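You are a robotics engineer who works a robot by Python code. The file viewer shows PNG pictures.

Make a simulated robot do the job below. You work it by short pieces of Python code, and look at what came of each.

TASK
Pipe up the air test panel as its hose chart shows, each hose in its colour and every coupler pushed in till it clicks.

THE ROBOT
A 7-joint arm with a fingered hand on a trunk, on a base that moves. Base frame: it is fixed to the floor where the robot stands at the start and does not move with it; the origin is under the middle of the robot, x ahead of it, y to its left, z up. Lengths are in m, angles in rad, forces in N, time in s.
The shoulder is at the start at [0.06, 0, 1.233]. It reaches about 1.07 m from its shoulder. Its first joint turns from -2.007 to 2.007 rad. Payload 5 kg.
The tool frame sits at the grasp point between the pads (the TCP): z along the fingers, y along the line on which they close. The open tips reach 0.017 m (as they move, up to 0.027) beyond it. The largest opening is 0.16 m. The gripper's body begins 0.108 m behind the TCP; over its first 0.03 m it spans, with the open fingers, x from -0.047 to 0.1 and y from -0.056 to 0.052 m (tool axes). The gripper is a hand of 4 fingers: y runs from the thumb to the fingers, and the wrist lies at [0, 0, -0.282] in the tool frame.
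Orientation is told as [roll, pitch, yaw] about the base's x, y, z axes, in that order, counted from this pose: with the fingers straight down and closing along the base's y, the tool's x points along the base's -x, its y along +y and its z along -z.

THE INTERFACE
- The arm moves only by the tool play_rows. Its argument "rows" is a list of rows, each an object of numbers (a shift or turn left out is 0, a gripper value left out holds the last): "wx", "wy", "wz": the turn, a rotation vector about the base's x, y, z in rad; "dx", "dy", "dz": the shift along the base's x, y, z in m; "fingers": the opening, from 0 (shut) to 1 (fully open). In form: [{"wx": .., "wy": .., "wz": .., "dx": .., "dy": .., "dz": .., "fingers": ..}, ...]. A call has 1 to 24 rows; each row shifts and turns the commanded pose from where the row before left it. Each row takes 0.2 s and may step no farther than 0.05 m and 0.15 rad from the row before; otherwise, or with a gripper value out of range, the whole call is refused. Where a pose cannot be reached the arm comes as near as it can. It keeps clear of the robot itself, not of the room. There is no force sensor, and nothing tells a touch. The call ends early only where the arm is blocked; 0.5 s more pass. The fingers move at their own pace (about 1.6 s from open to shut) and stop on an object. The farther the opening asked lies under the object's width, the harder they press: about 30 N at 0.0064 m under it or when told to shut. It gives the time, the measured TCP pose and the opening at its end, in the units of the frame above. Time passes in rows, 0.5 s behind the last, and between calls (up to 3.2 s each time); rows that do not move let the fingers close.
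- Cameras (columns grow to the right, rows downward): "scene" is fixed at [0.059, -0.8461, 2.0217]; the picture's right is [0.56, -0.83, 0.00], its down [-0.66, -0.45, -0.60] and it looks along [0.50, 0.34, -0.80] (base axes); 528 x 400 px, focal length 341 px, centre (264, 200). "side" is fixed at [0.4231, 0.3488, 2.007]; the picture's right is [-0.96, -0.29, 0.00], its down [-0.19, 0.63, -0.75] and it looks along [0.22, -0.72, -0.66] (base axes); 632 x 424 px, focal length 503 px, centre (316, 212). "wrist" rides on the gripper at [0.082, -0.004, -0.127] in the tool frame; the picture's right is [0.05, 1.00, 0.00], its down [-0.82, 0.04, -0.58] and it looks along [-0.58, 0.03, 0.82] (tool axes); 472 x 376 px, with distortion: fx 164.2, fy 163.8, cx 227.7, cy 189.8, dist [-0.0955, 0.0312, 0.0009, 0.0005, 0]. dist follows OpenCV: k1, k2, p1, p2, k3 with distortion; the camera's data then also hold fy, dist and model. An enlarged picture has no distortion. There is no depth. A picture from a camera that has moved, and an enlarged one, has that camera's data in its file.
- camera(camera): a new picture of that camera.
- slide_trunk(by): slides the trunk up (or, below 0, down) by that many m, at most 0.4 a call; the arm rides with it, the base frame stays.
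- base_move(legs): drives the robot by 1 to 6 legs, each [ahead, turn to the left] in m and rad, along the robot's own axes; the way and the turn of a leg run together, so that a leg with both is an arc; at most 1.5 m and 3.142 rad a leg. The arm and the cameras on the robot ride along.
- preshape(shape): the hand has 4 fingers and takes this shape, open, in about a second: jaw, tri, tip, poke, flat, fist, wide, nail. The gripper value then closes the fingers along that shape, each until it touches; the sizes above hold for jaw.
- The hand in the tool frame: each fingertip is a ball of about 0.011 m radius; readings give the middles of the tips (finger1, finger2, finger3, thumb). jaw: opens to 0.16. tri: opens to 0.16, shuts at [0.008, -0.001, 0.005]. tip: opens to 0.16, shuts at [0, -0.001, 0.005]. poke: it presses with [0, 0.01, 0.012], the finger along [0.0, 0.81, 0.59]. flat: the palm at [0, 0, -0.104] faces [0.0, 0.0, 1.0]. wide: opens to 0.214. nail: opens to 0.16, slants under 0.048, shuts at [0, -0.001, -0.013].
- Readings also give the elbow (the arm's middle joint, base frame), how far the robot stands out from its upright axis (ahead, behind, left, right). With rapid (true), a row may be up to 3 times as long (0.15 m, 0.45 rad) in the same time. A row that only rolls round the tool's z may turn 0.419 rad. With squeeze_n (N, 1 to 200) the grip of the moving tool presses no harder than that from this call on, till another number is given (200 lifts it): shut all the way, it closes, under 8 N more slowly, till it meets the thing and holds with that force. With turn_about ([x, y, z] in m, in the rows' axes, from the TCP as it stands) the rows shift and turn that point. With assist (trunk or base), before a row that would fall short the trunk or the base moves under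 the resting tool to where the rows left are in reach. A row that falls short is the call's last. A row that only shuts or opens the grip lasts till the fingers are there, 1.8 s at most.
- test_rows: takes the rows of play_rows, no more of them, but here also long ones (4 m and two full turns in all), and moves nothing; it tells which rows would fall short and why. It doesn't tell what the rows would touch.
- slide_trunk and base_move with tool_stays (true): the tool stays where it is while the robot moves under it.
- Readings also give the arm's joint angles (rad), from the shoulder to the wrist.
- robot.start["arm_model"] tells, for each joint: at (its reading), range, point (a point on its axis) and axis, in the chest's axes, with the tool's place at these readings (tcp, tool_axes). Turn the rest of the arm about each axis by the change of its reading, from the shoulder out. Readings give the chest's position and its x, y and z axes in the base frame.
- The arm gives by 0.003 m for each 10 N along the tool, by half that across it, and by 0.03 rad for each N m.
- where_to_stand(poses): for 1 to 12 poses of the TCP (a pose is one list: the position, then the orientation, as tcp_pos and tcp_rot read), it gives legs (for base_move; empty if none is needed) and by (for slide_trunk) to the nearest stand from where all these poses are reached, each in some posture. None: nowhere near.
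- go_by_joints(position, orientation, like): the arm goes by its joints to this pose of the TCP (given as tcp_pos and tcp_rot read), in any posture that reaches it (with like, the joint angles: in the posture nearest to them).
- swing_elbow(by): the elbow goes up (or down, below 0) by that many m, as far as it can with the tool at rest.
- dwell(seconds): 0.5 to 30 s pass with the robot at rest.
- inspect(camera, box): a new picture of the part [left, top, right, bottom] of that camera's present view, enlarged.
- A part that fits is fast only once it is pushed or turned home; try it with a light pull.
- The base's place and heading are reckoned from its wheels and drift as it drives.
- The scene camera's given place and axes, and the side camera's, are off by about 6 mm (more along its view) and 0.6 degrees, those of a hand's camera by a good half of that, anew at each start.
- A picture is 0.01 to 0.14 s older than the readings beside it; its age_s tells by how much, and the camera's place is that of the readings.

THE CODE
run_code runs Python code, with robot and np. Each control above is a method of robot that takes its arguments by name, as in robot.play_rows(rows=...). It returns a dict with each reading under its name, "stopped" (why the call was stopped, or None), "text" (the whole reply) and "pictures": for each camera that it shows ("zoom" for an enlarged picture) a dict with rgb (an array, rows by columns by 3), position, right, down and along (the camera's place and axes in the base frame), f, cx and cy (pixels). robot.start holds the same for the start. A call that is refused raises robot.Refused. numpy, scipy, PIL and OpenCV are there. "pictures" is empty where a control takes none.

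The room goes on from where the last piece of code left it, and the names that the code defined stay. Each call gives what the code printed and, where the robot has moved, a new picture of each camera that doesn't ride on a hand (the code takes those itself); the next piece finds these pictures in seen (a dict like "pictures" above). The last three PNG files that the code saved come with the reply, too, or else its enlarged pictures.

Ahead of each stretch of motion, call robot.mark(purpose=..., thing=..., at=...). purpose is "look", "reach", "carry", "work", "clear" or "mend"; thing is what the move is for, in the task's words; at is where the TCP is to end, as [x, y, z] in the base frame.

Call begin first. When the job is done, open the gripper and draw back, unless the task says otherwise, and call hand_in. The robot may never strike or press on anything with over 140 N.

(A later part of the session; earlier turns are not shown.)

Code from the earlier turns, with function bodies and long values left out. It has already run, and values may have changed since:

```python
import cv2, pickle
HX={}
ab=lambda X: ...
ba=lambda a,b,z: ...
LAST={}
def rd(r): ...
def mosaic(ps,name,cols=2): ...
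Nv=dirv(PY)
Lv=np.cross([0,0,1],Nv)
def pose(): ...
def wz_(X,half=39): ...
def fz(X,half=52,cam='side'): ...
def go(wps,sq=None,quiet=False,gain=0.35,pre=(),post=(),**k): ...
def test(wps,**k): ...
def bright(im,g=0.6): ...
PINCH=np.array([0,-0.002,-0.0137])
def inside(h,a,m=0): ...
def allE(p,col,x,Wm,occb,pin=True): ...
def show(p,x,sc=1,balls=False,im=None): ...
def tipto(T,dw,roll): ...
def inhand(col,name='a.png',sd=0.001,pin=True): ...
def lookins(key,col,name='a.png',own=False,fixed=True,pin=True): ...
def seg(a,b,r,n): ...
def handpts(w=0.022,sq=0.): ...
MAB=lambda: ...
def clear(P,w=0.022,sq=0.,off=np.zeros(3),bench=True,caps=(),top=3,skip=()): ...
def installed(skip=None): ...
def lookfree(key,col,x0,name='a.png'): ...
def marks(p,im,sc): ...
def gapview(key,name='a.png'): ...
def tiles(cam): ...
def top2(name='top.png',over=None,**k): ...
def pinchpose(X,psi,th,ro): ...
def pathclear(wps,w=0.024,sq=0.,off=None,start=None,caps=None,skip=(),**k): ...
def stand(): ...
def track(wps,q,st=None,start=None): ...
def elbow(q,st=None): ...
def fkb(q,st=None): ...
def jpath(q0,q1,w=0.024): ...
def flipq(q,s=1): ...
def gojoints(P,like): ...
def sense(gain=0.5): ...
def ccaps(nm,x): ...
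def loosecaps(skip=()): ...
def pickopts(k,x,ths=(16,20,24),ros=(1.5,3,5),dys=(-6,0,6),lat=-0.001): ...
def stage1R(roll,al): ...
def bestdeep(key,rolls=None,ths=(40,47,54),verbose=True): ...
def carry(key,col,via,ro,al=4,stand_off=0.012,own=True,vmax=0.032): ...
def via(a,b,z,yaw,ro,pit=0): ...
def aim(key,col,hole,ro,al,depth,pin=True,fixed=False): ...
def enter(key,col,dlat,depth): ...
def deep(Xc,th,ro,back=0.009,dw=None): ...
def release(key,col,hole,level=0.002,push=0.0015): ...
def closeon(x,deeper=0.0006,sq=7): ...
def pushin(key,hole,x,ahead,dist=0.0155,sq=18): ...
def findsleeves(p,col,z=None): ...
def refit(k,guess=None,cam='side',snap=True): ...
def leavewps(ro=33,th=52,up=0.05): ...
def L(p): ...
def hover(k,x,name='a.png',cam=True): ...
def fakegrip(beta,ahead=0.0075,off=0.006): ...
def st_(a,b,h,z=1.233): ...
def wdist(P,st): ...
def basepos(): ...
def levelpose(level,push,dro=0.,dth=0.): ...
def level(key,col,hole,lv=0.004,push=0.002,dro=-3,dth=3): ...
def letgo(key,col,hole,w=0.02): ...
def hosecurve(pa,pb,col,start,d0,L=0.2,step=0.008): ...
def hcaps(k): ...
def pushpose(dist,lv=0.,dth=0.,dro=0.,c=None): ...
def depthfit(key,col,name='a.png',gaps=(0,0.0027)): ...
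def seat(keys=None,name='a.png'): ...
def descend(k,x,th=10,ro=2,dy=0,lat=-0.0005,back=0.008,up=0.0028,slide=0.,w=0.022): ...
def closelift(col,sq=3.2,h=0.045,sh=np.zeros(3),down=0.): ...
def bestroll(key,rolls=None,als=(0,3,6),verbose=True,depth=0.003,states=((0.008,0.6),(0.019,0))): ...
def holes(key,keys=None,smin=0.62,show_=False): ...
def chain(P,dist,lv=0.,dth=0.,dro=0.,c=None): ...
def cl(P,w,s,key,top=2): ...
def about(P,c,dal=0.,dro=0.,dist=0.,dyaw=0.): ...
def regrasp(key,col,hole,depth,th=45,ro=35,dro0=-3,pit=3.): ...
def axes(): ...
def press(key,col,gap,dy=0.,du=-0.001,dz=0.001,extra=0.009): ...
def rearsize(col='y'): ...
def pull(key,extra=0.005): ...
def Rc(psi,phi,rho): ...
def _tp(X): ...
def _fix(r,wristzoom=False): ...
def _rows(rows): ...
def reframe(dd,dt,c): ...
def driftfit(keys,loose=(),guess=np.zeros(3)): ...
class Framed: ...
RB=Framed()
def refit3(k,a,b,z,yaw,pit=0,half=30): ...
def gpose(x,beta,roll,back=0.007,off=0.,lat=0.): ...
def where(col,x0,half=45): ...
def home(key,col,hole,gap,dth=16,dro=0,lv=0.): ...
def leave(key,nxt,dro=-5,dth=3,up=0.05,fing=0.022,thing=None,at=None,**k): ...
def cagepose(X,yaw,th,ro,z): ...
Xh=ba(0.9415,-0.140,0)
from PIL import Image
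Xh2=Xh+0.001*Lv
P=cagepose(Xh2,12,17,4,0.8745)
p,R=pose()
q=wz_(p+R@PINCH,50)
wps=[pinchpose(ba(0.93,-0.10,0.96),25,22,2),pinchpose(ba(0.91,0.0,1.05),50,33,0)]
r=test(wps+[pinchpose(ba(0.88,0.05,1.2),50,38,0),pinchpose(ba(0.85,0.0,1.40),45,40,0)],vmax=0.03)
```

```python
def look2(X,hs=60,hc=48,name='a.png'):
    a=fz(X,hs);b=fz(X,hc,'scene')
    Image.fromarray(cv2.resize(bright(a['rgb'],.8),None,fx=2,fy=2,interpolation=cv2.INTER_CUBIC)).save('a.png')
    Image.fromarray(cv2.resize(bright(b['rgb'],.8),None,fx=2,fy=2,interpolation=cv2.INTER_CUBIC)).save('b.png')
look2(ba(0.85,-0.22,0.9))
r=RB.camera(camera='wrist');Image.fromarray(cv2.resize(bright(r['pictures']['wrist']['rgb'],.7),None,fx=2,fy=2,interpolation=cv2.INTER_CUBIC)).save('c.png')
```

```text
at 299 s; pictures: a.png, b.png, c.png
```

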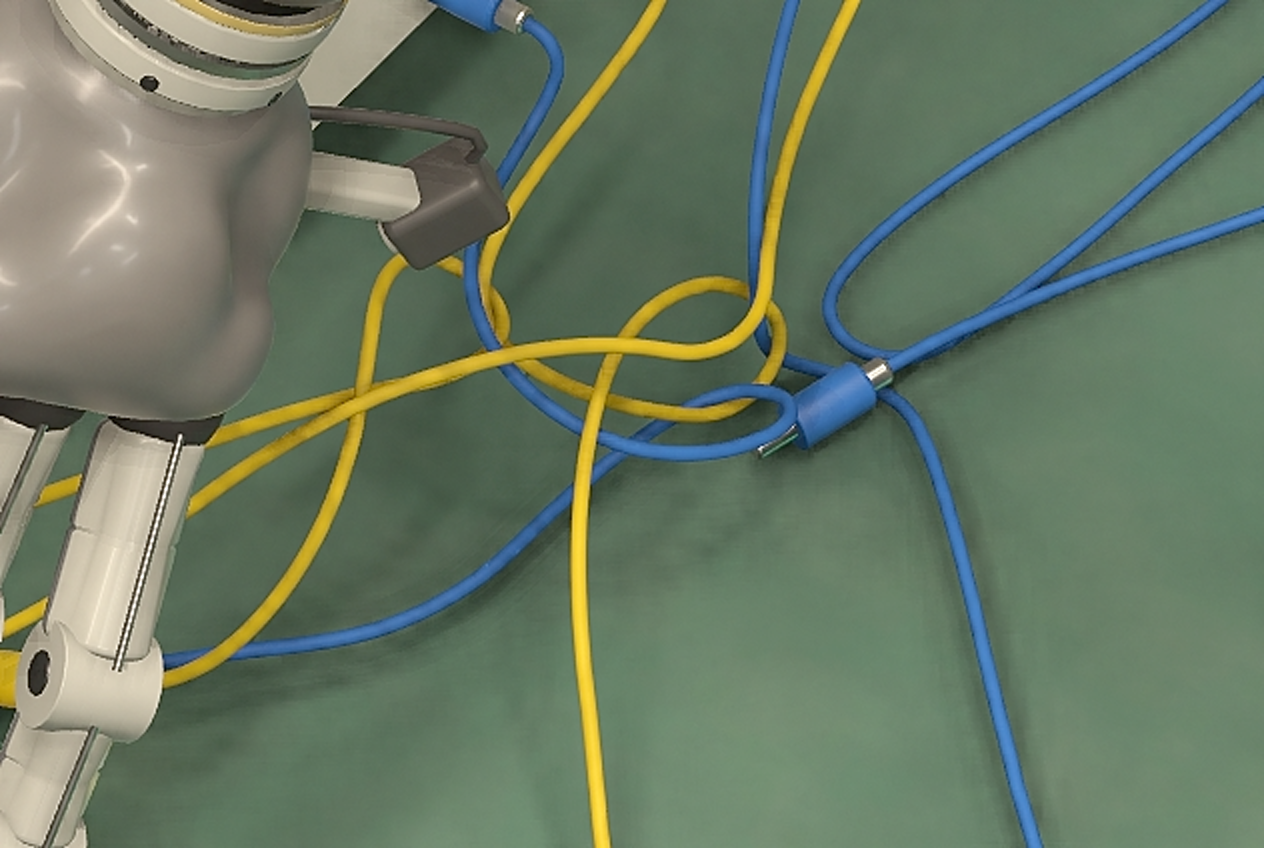

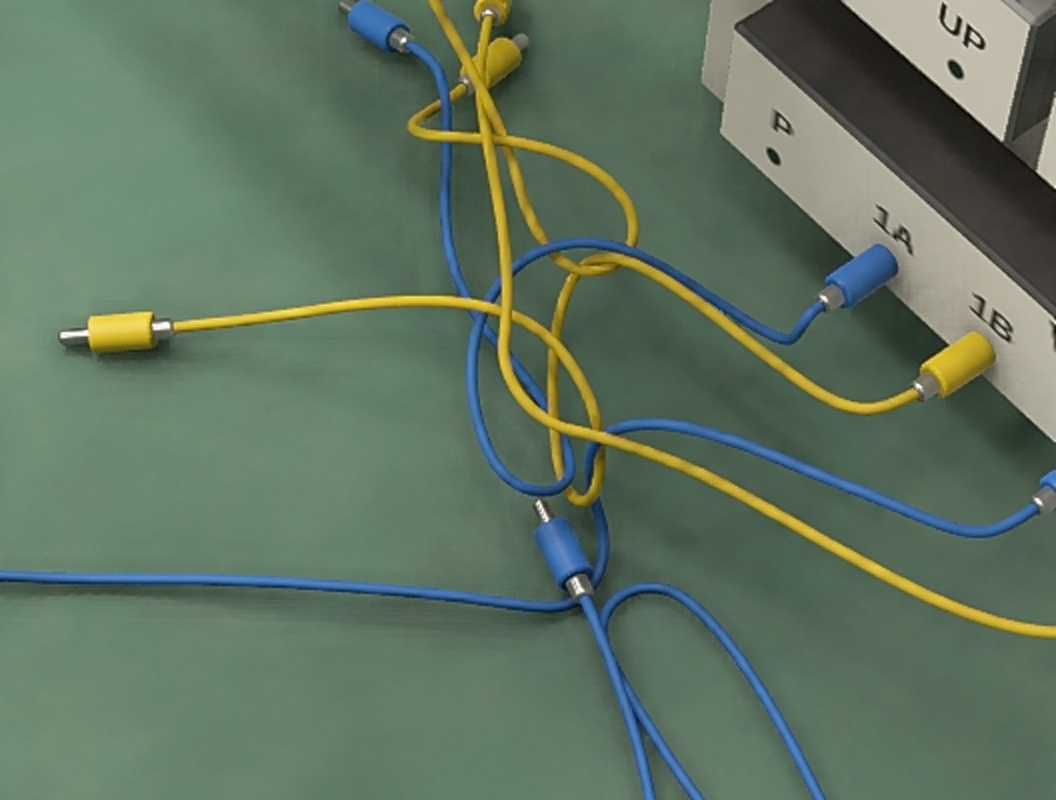

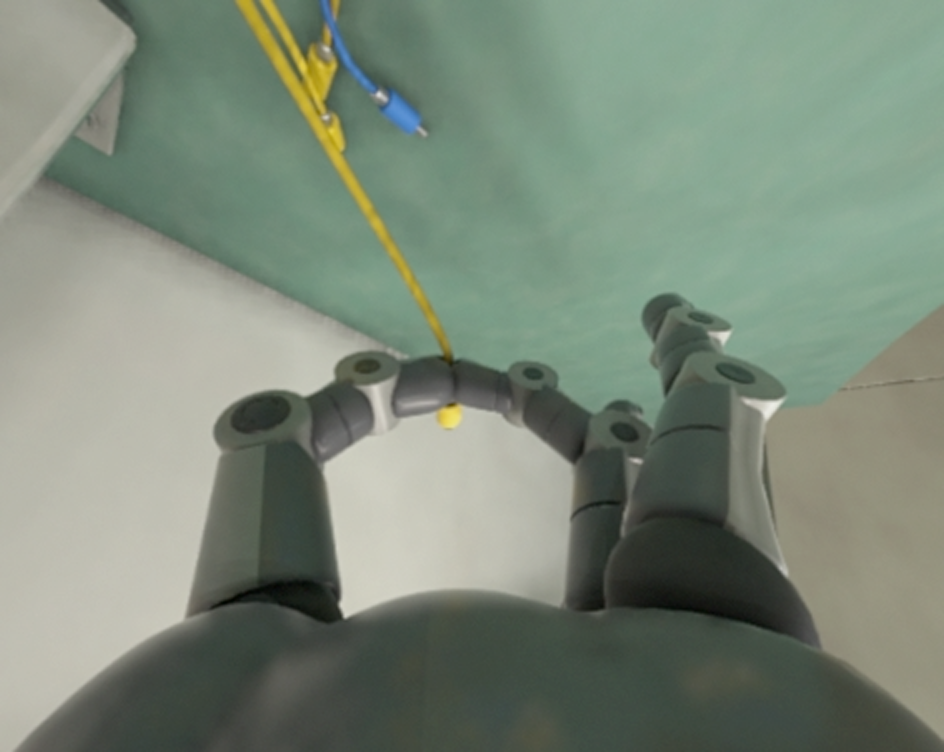

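```python
wps=[pinchpose(ba(0.885,0.05,1.15),50,38,0)]
go(wps,vmax=0.022)
look2(ba(0.87,-0.17,0.95),70,55)
r=RB.camera(camera='wrist');Image.fromarray(cv2.resize(bright(r['pictures']['wrist']['rgb'],.7),None,fx=2,fy=2,interpolation=cv2.INTER_CUBIC)).save('c.png')
```

```text
rows 7 t 300.7 at [0.8892 0.0571 1.1392] dev mm [ 1.5 -3.  -0.1] [-0.004 -0.001  0.002] w 0.0001 q [-0.529, 0.464, 0.045, 1.74, -2.416, -0.442, 0.773]
at 302 s; pictures: scene, side, a.png, b.png, c.png
```

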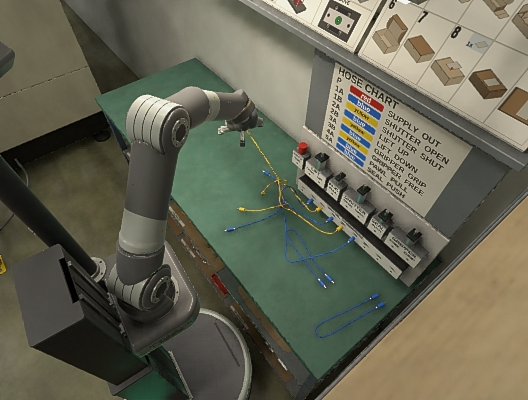

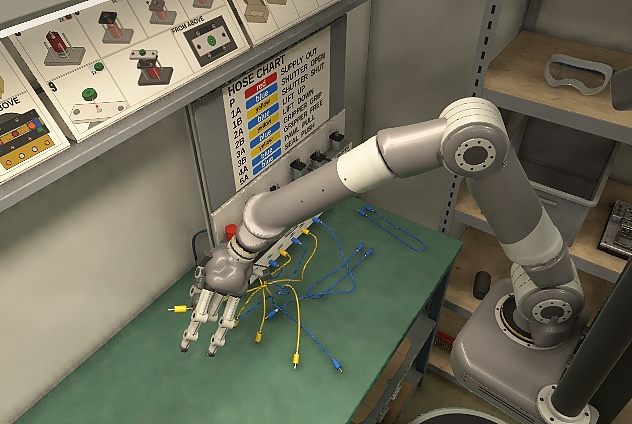

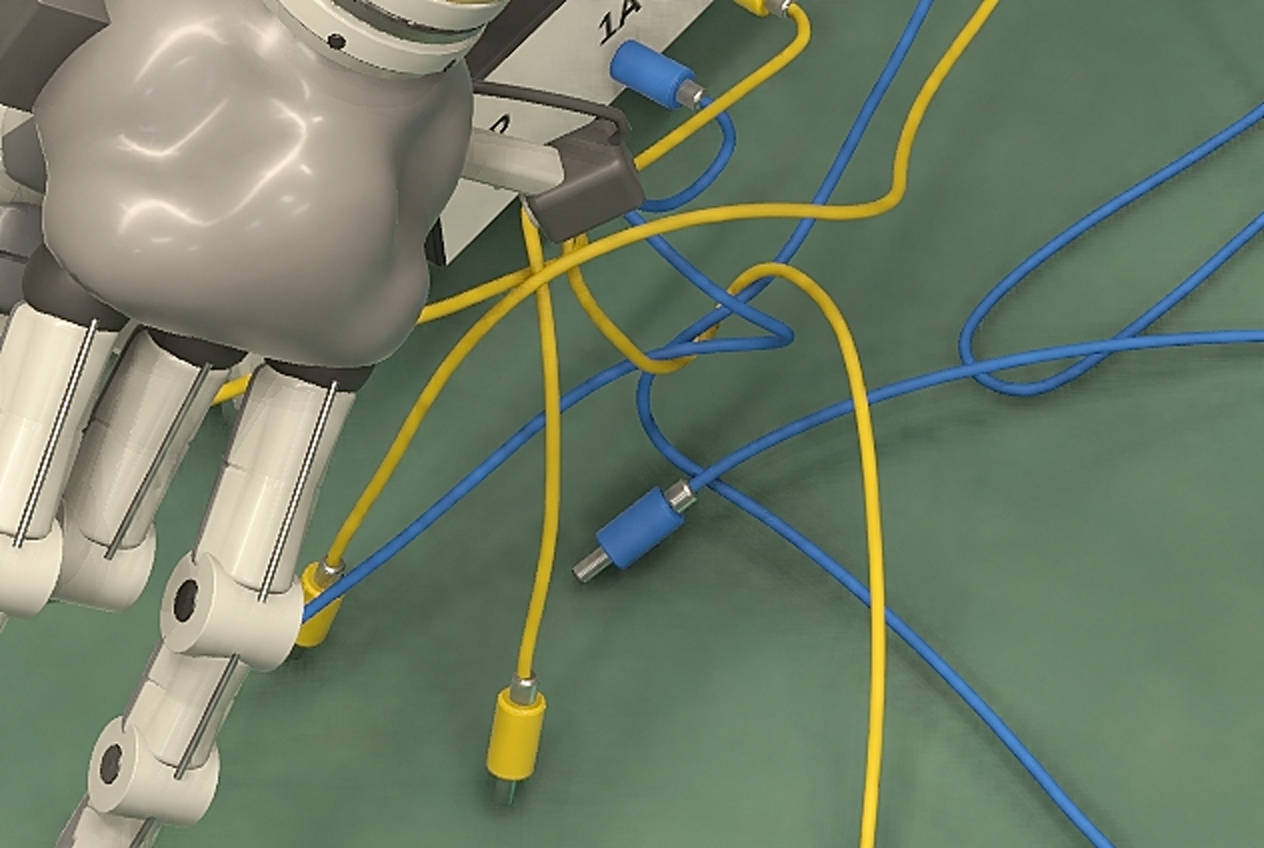

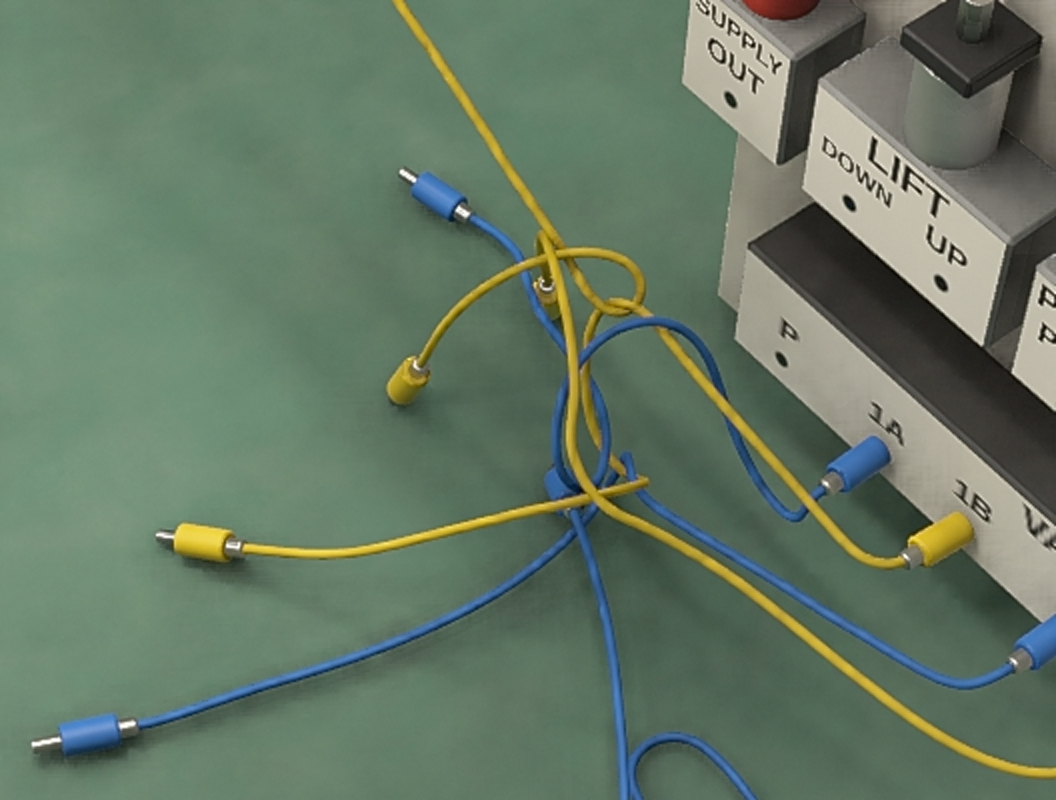

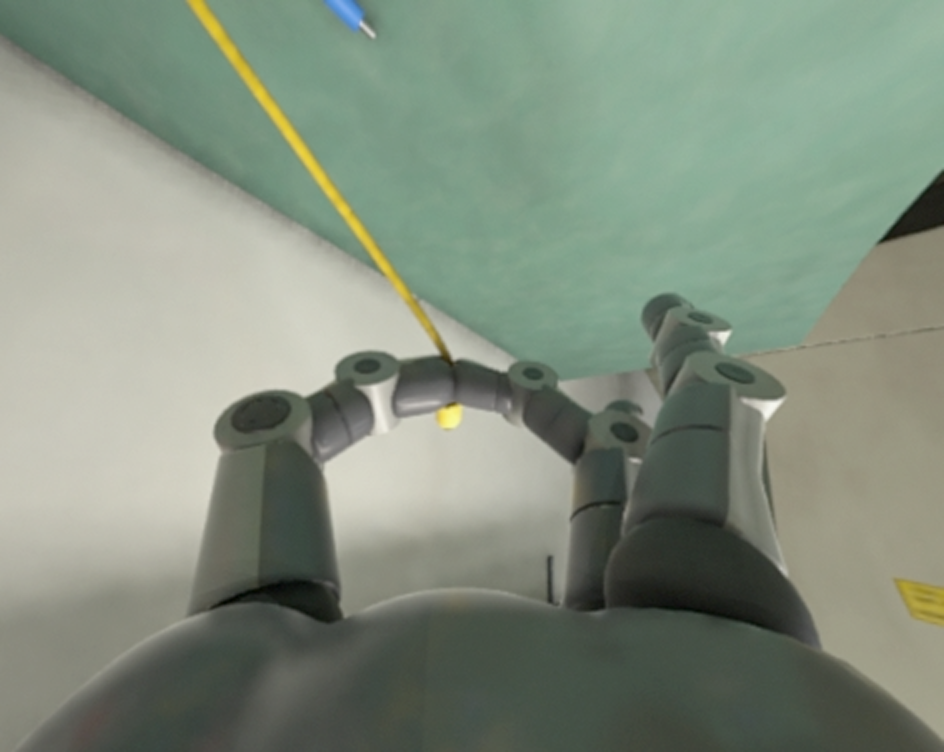

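```python
wps=[pinchpose(ba(0.865,0.07,1.26),50,42,0)]
go(wps,vmax=0.022)
look2(ba(0.87,-0.15,1.0),80,60)
```

```text
rows 7 t 303.6 at [0.87   0.0782 1.2492] dev mm [ 1.8 -0.2 -1.8] [-0.004  0.004 -0.002] w 0.0001 q [-0.616, 0.312, -0.005, 1.696, -2.491, -0.564, 0.995]
at 304 s; pictures: scene, side, a.png, b.png
```

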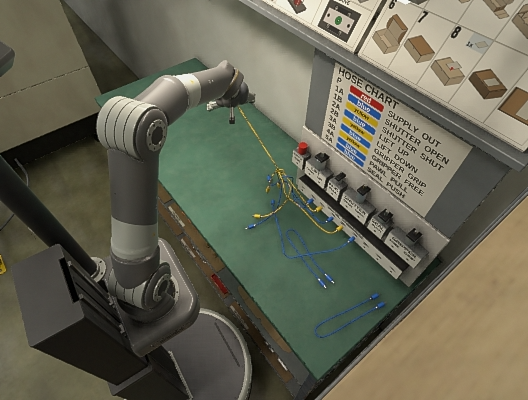

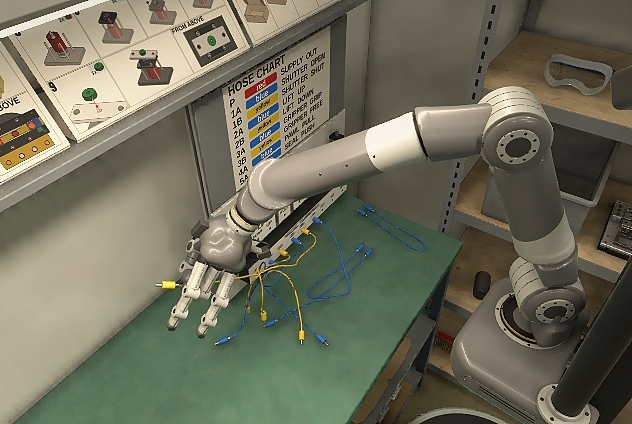

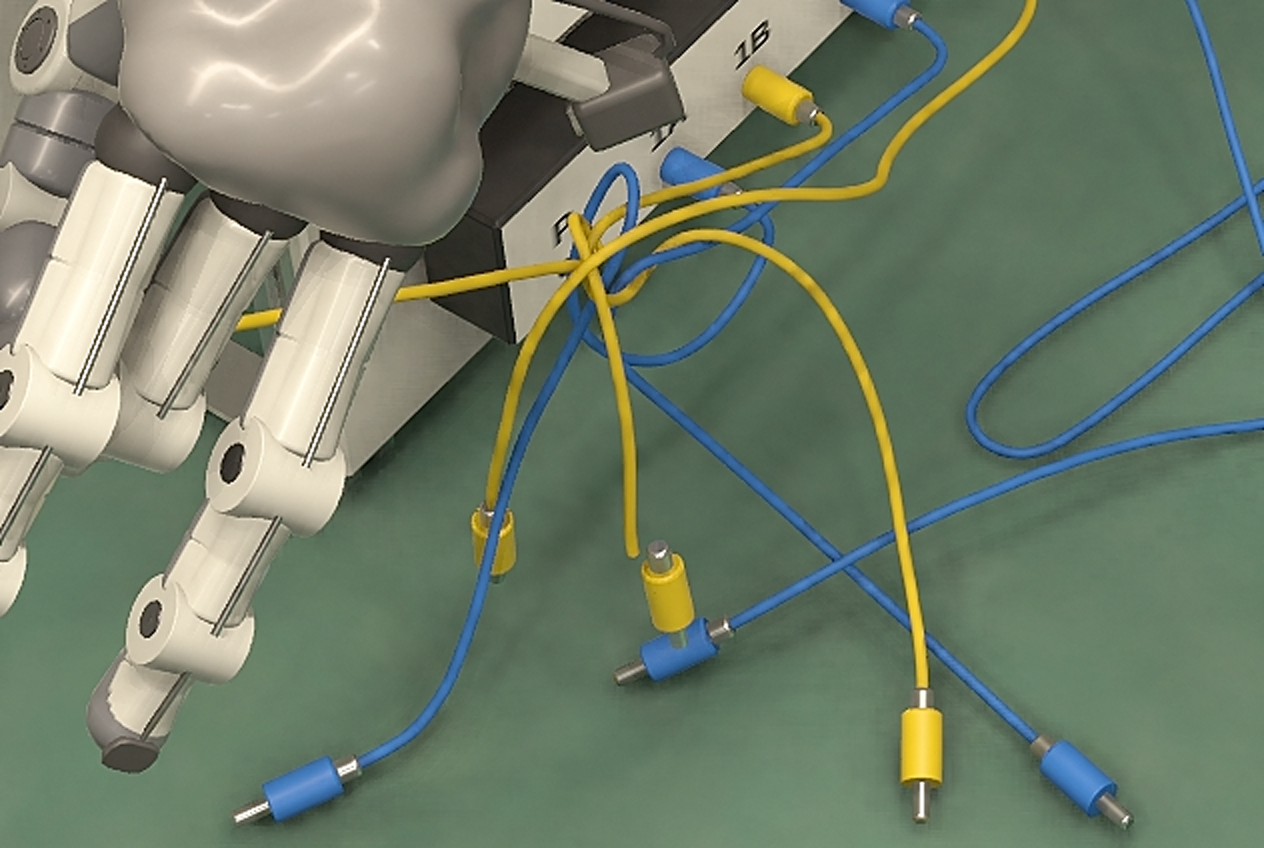

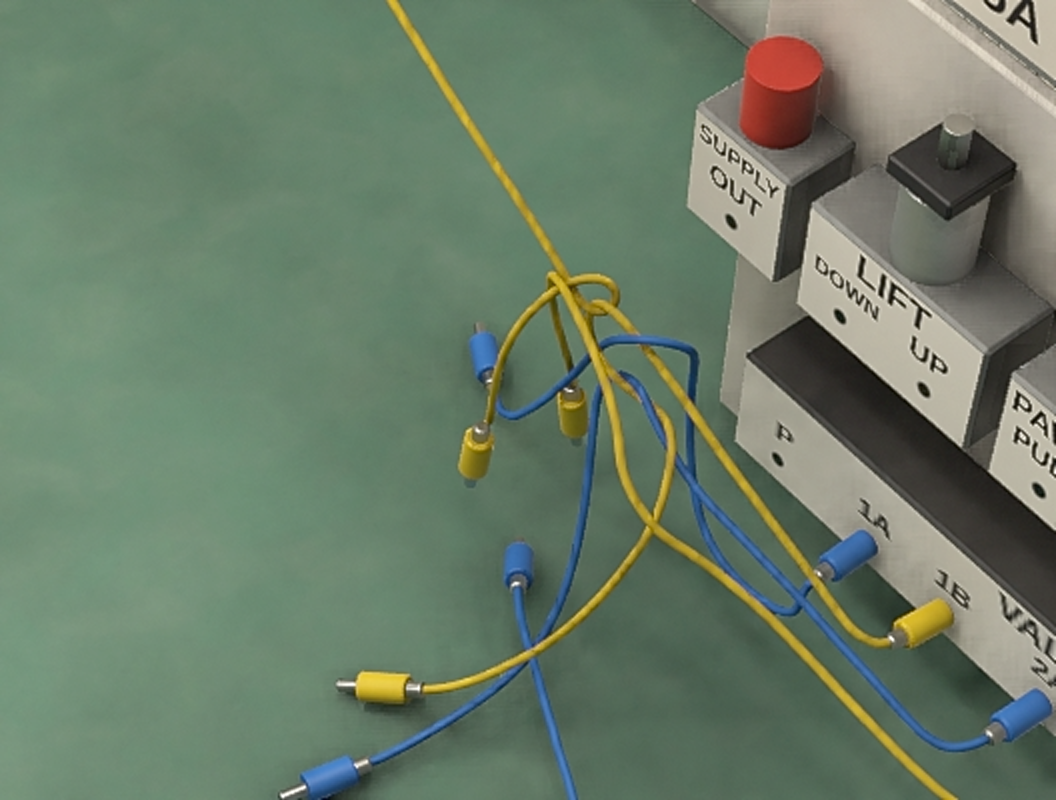

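```python
def tri2(pa,ua,pb,ub):
    rs=[]
    for p_,uv in((pa,ua),(pb,ub)):
        d=np.array(p_['along'])+np.array(p_['right'])*(uv[0]-p_['cx'])/p_['f']+np.array(p_['down'])*(uv[1]-p_['cy'])/p_['f'];rs.append((np.array(p_['position']),d/np.linalg.norm(d)))
    A_=sum(np.eye(3)-np.outer(d,d) for o,d in rs);return np.linalg.solve(A_,sum((np.eye(3)-np.outer(d,d))@o for o,d in rs))
X=ba(0.87,-0.15,1.0);pa=fz(X,80);pb=fz(X,60,'scene')
K=tri2(pa,(300,130),pb,(298,152));print(ab(K))
for nm,ua,ub in(('Y2b',(333,297),(238,227)),('Y1a',(247,270),(286,207)),('Y3b',(461,372),(190,344))): print(nm,ab(tri2(pa,ua,pb,ub)))
a=fz(K,30);b=fz(K,24,'scene')
Image.fromarray(cv2.resize(bright(a['rgb'],.8),None,fx=2,fy=2,interpolation=cv2.INTER_CUBIC)).save('a.png')
Image.fromarray(cv2.resize(bright(b['rgb'],.8),None,fx=2,fy=2,interpolation=cv2.INTER_CUBIC)).save('b.png')
r=RB.camera(camera='wrist');Image.fromarray(cv2.resize(bright(r['pictures']['wrist']['rgb'],.7),None,fx=2,fy=2,interpolation=cv2.INTER_CUBIC)).save('c.png')
```

```text
[ 0.8972 -0.1634  1.0508]
Y2b [ 0.8564 -0.1319  0.9451]
Y1a [ 0.9231 -0.1274  0.9245]
Y3b [ 0.7767 -0.1683  0.8765]
at 308 s; pictures: a.png, b.png, c.png
```

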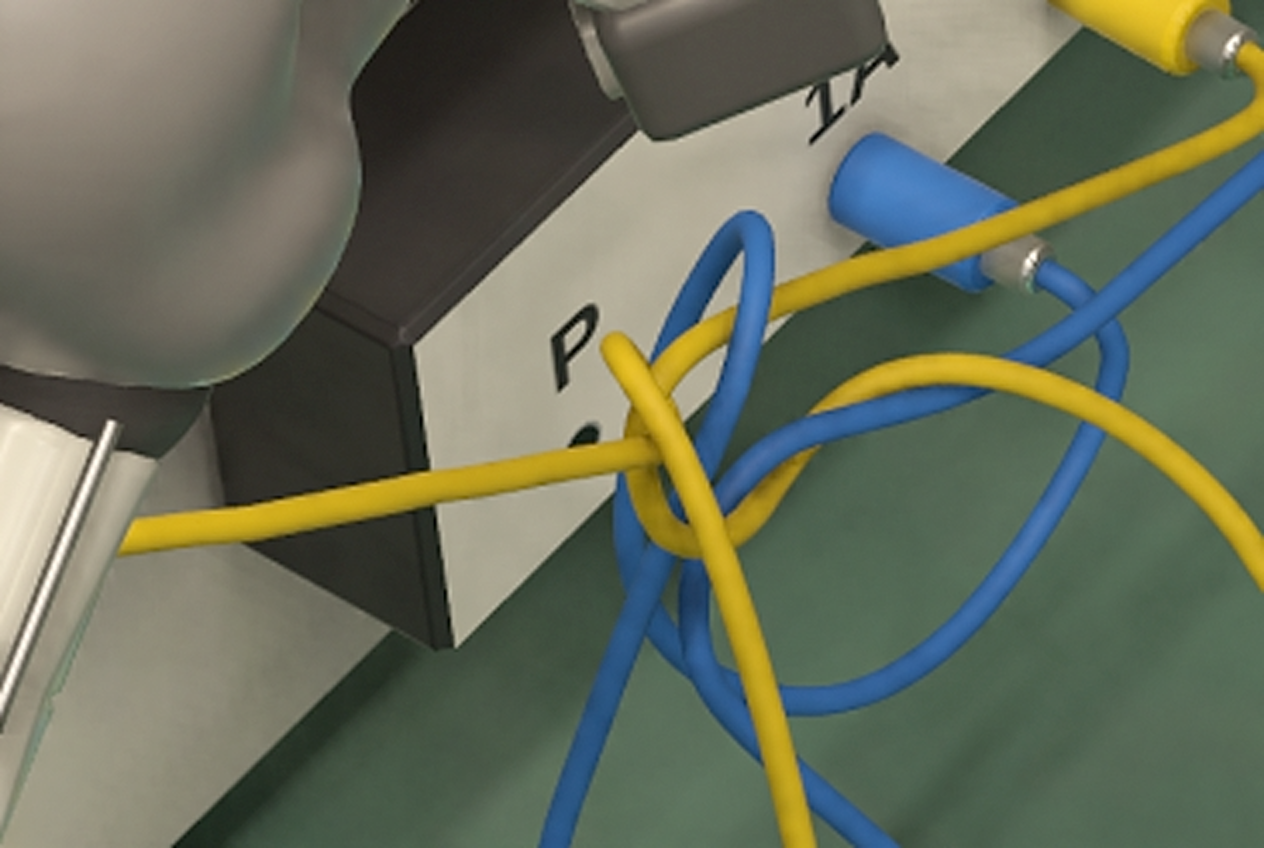

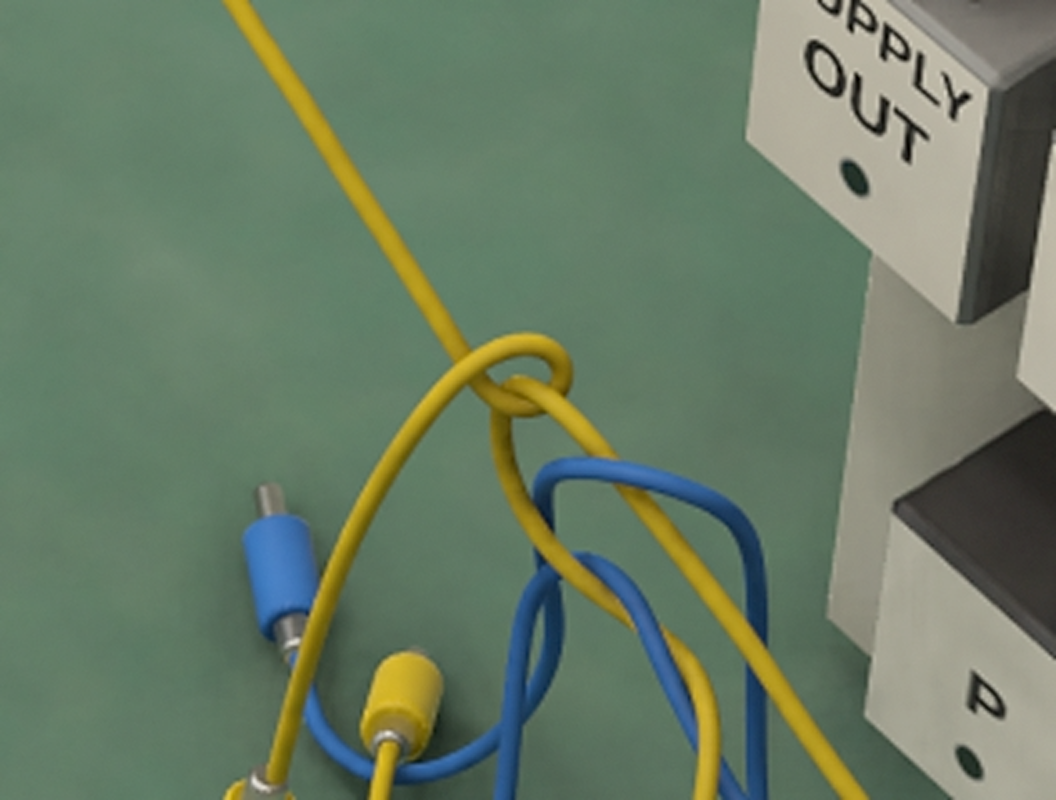

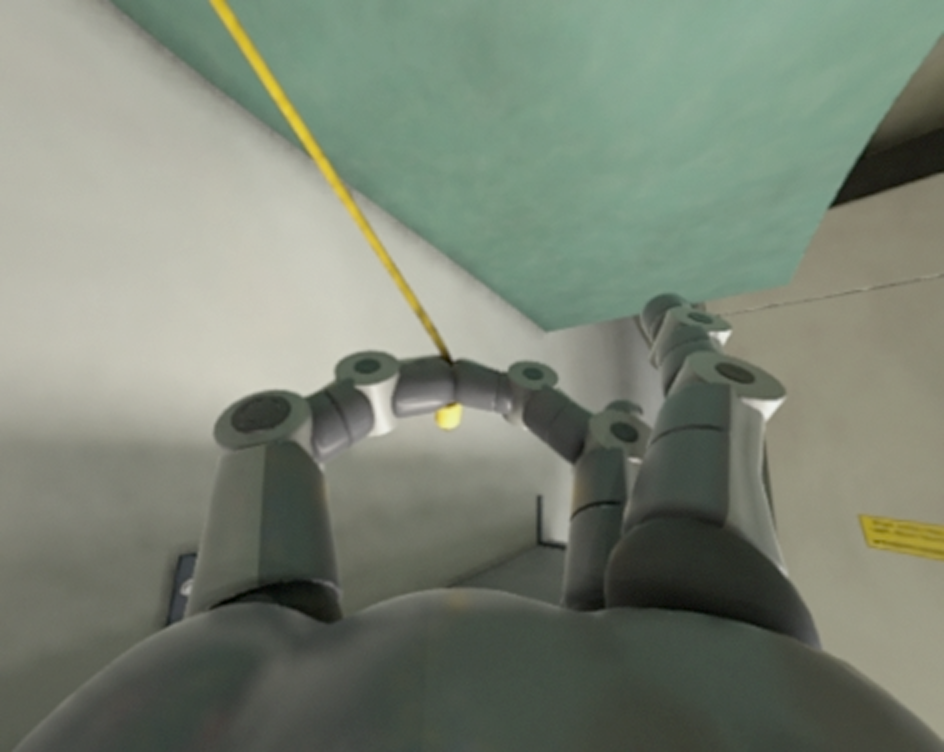

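```python
wps=[pinchpose(ba(0.84,-0.04,1.37),40,48,0),pinchpose(ba(0.82,-0.20,1.44),20,52,0)]
pathclear(wps,w=0.001,sq=1);r=test(wps,vmax=0.03)
if 'every row' in r['text']:
    go(wps,vmax=0.03,post=[{},{}])
    look2(ba(0.87,-0.25,1.05),80,60)
```

```text
clear 43 [(126.5, 26, 'thumb', 'ledge'), (129.4, 14, 'palm', 'ledge'), (141.9, 42, 'front', 'ledge'), (143.6, 17, 'thumb', 'plate')]
13 rows: every row is in reach
rows 15 t 314.7 at [ 0.8297 -0.1943  1.431 ] dev mm [ 0.6  0.3 -1.5] [0.002 0.    0.   ] w 0.0001 q [-0.178, -0.255, 0.07, 1.958, -2.663, -0.649, 1.367]
at 315 s; pictures: scene, side, a.png, b.png
```

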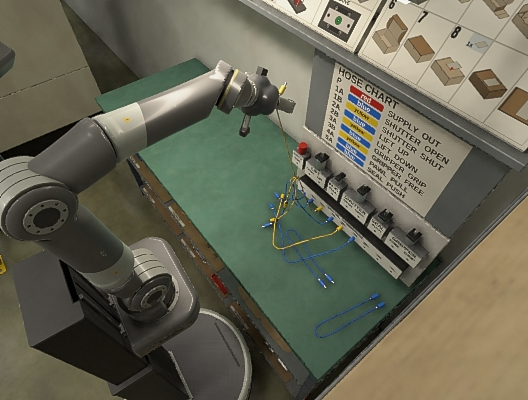

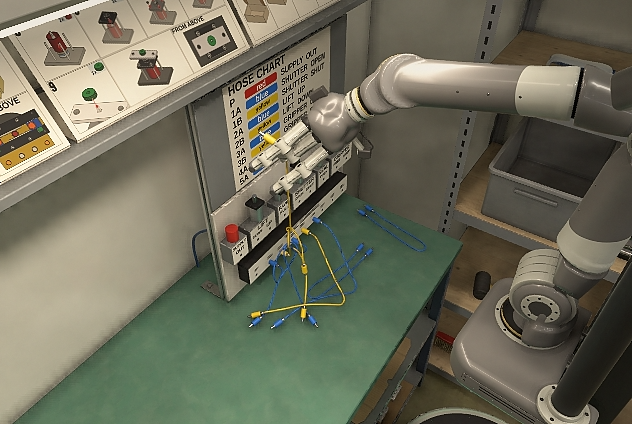

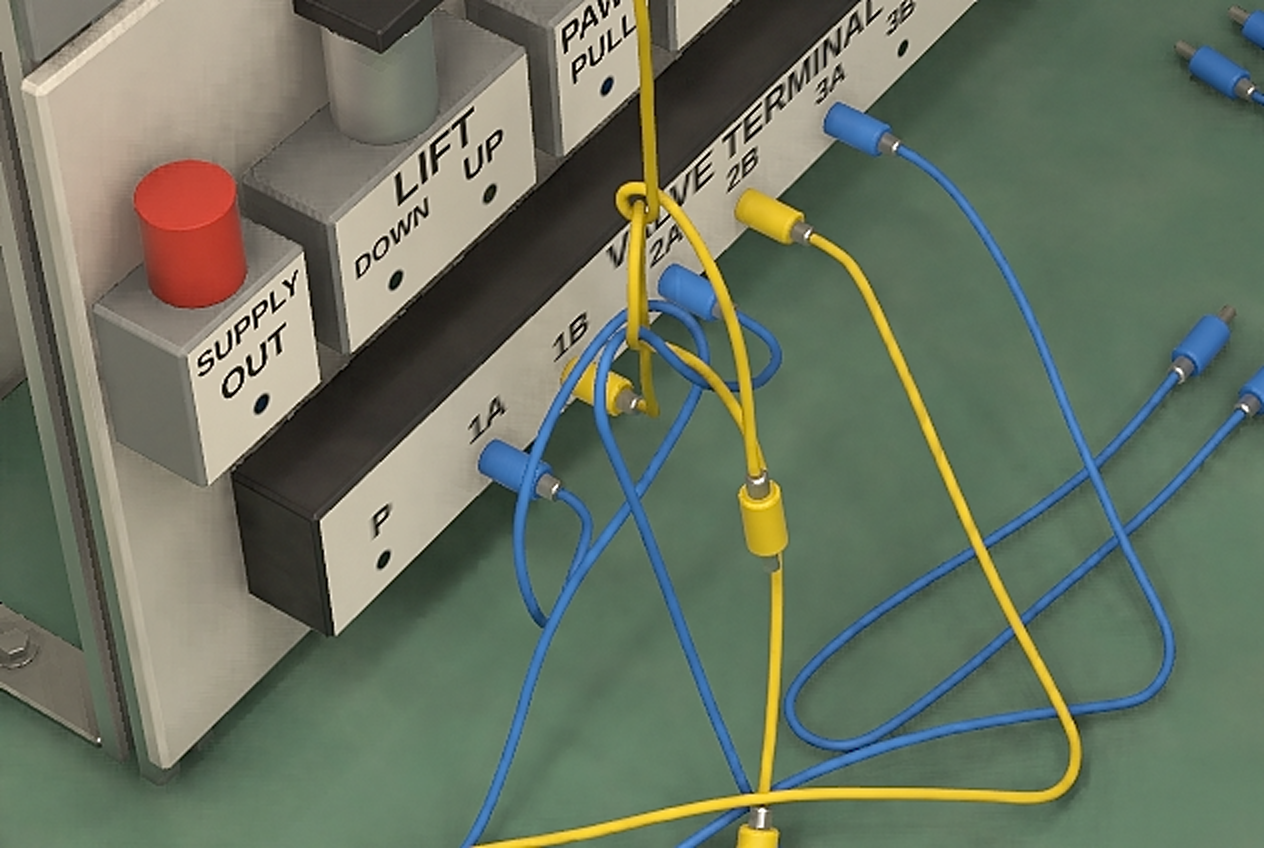

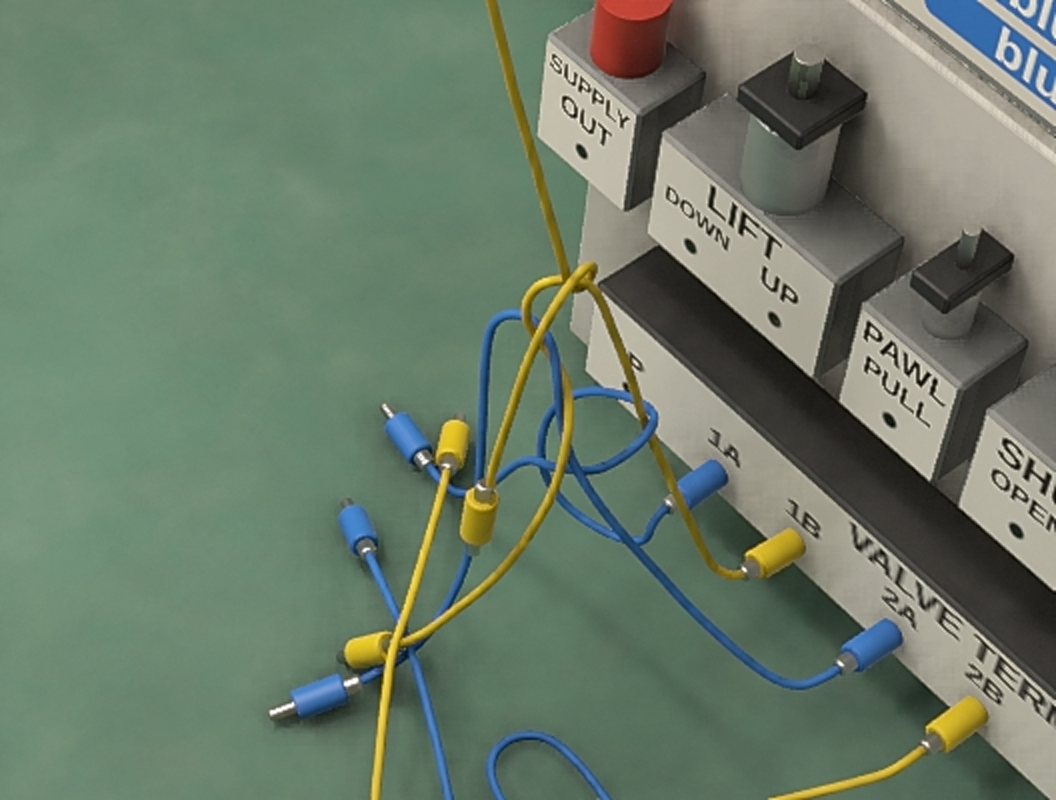

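```python
X=ba(0.87,-0.25,1.05);pa=fz(X,80);pb=fz(X,60,'scene')
K=tri2(pa,(320,102),pb,(290,139));print(ab(K),np.linalg.norm(K-(pose()[0]+pose()[1]@PINCH)),np.linalg.norm(K-(HX['1B']-0.035*Nv)))
for nm,ua,ub in(('Y2b tail',(378,238),(242,243)),('Y3b tail',(381,405),(195,323))): Y=tri2(pa,ua,pb,ub);print(nm,ab(Y),np.linalg.norm(Y-K))
a=fz(K,22);b=fz(K,18,'scene')
Image.fromarray(np.hstack([bright(a['rgb'],.8)[:400],bright(b['rgb'],.8)])).save('a.png')
look2(ba(0.85,-0.23,1.0),80,60)
Image.fromarray(np.hstack([bright(a['rgb'],.8)[:400],bright(b['rgb'],.8)])).save('c.png')
```

```text
[ 0.8778 -0.2637  1.1321] 0.31917192027031577 0.2027370128343487
Y2b tail [ 0.8355 -0.2642  1.0308] 0.10972024245120879
Y3b tail [ 0.815  -0.2361  0.898 ] 0.24395496327292182
at 317 s; pictures: a.png, b.png, c.png
```

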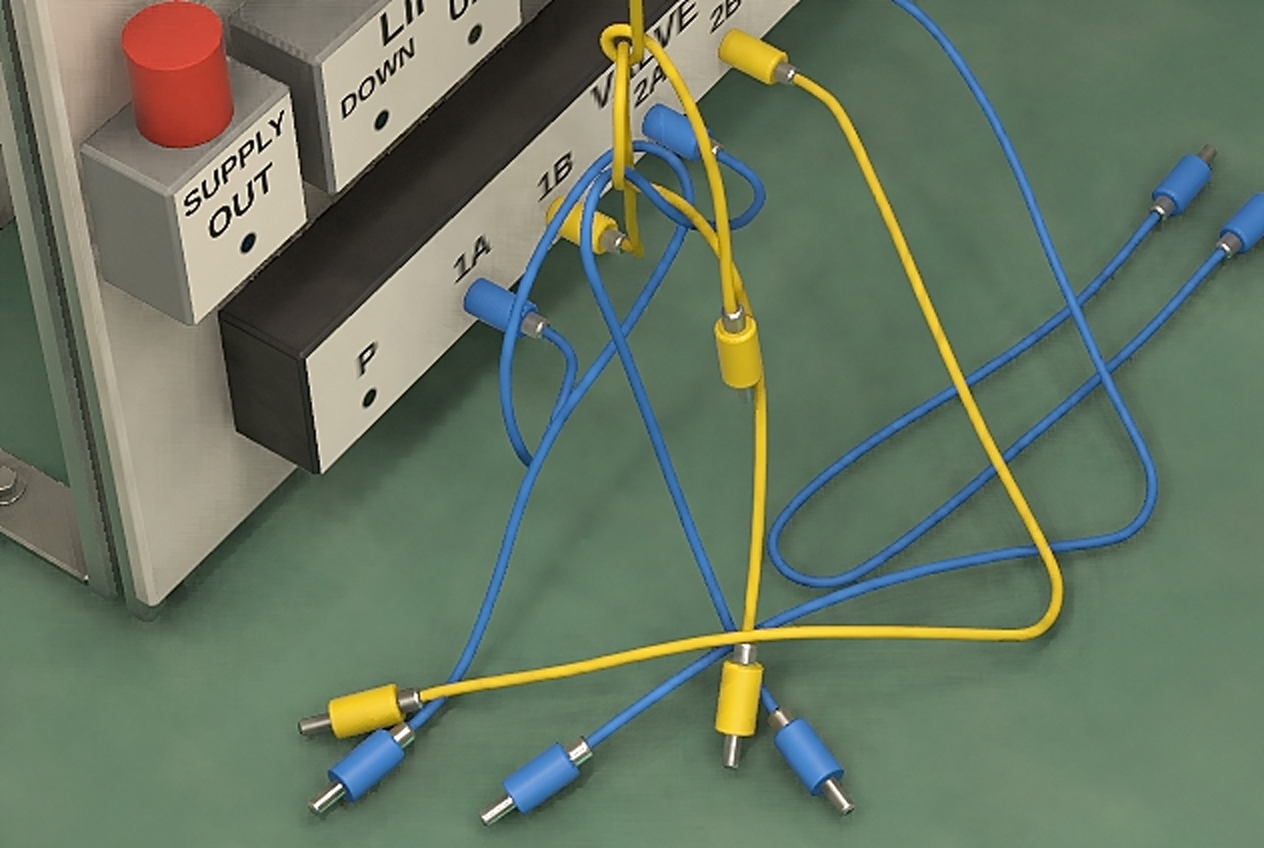

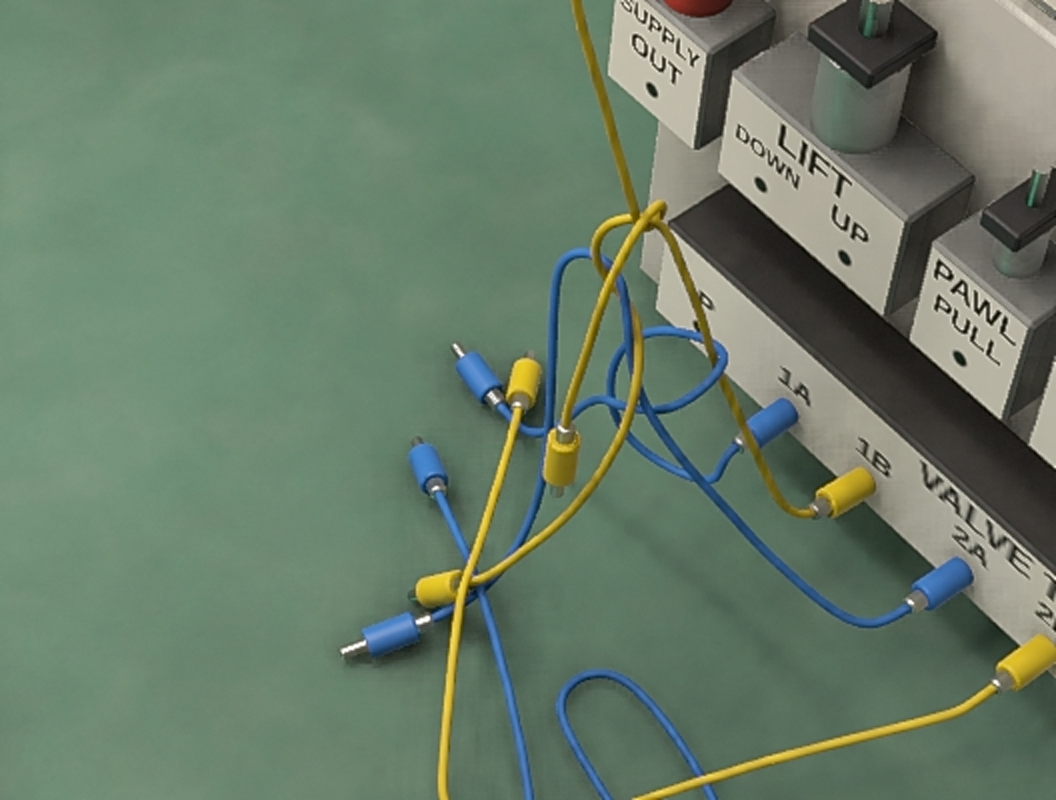

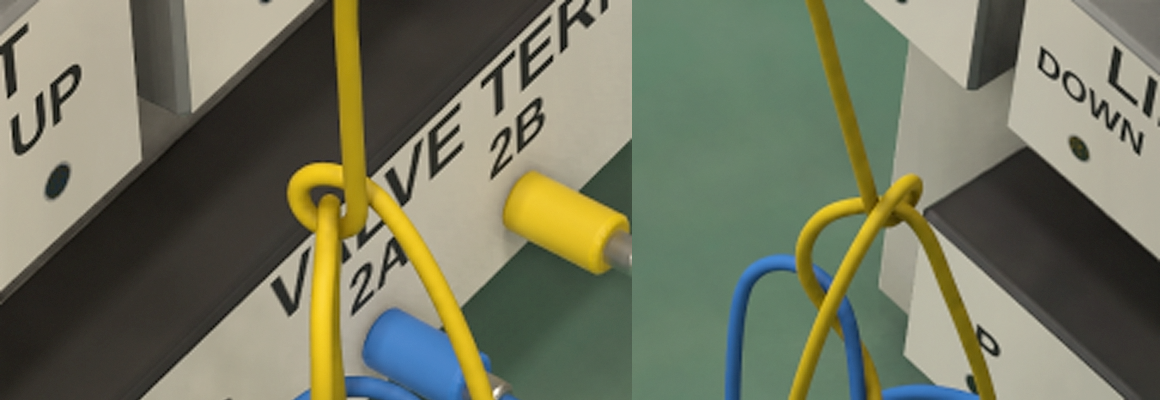

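```python
wps=[pinchpose(ba(0.73,-0.06,1.25),50,35,0),pinchpose(ba(0.68,0.07,1.02),78,22,0),pinchpose(ba(0.665,0.19,0.94),88,20,0)]
pathclear(wps,w=0.001,sq=1);r=test(wps+[pinchpose(ba(0.65,0.5,0.95),88,40,0)],vmax=0.035)
print(track(wps+[pinchpose(ba(0.65,0.5,0.95),88,40,0)],np.array(LAST['joint angles']),start=pose()))
```

```text
clear 85 [(42.5, 84, 'rear', 'bench'), (63.1, 84, 'front', 'bench'), (67.2, 84, 'finger', 'bench'), (131.3, 0, 'thumb', 'ledge')]
13 rows: every row is in reach
(array([-1.305 ,  1.2985, -0.3732,  0.7969, -1.8585, -0.7153,  0.6661]), np.float64(0.0), np.float64(0.07), np.float64(0.15))
at 317 s; pictures: scene, side
```

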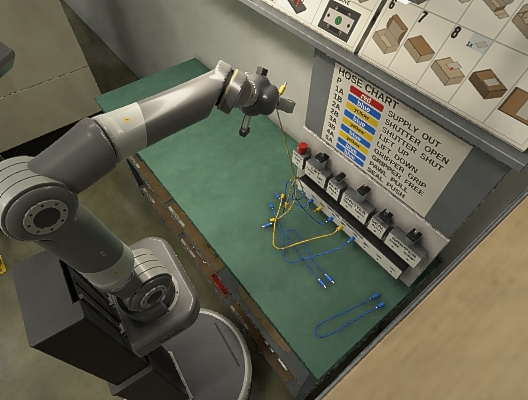

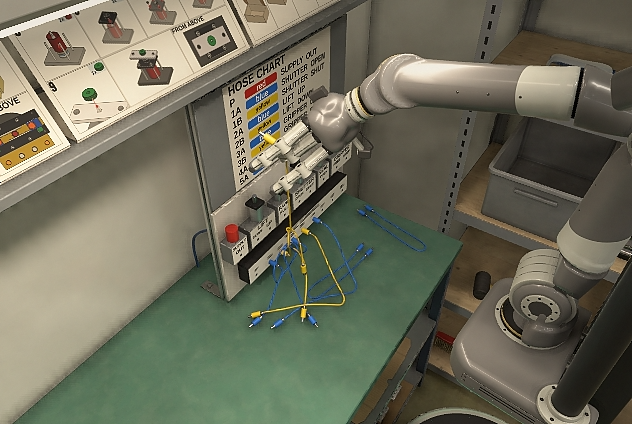

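```python
wps=[pinchpose(ba(0.76,-0.04,1.26),50,33,0),pinchpose(ba(0.70,0.08,1.03),78,22,0),pinchpose(ba(0.67,0.19,0.935),88,20,0)+(0.025,)]
print(track(wps,np.array(LAST['joint angles']),start=pose()))
r=test(wps,vmax=0.035)
if 'every row' in r['text']:
    go(wps,vmax=0.035)
    look2(ba(0.80,-0.13,0.9),90,66)
```

```text
(array([-1.0455,  0.7925, -0.1479,  1.7119, -2.2494, -0.5496,  0.3981]), np.float64(0.0), np.float64(0.08), np.float64(0.08))
23 rows: every row is in reach
rows 23 t 322.1 at [0.6678 0.1943 0.9224] dev mm [-1.1 -1.2  0.7] [0.002 0.002 0.001] w 0.0001 q [-0.941, 0.778, -0.003, 1.724, -2.449, -0.489, 0.513]
at 322 s; pictures: scene, side, a.png, b.png
```

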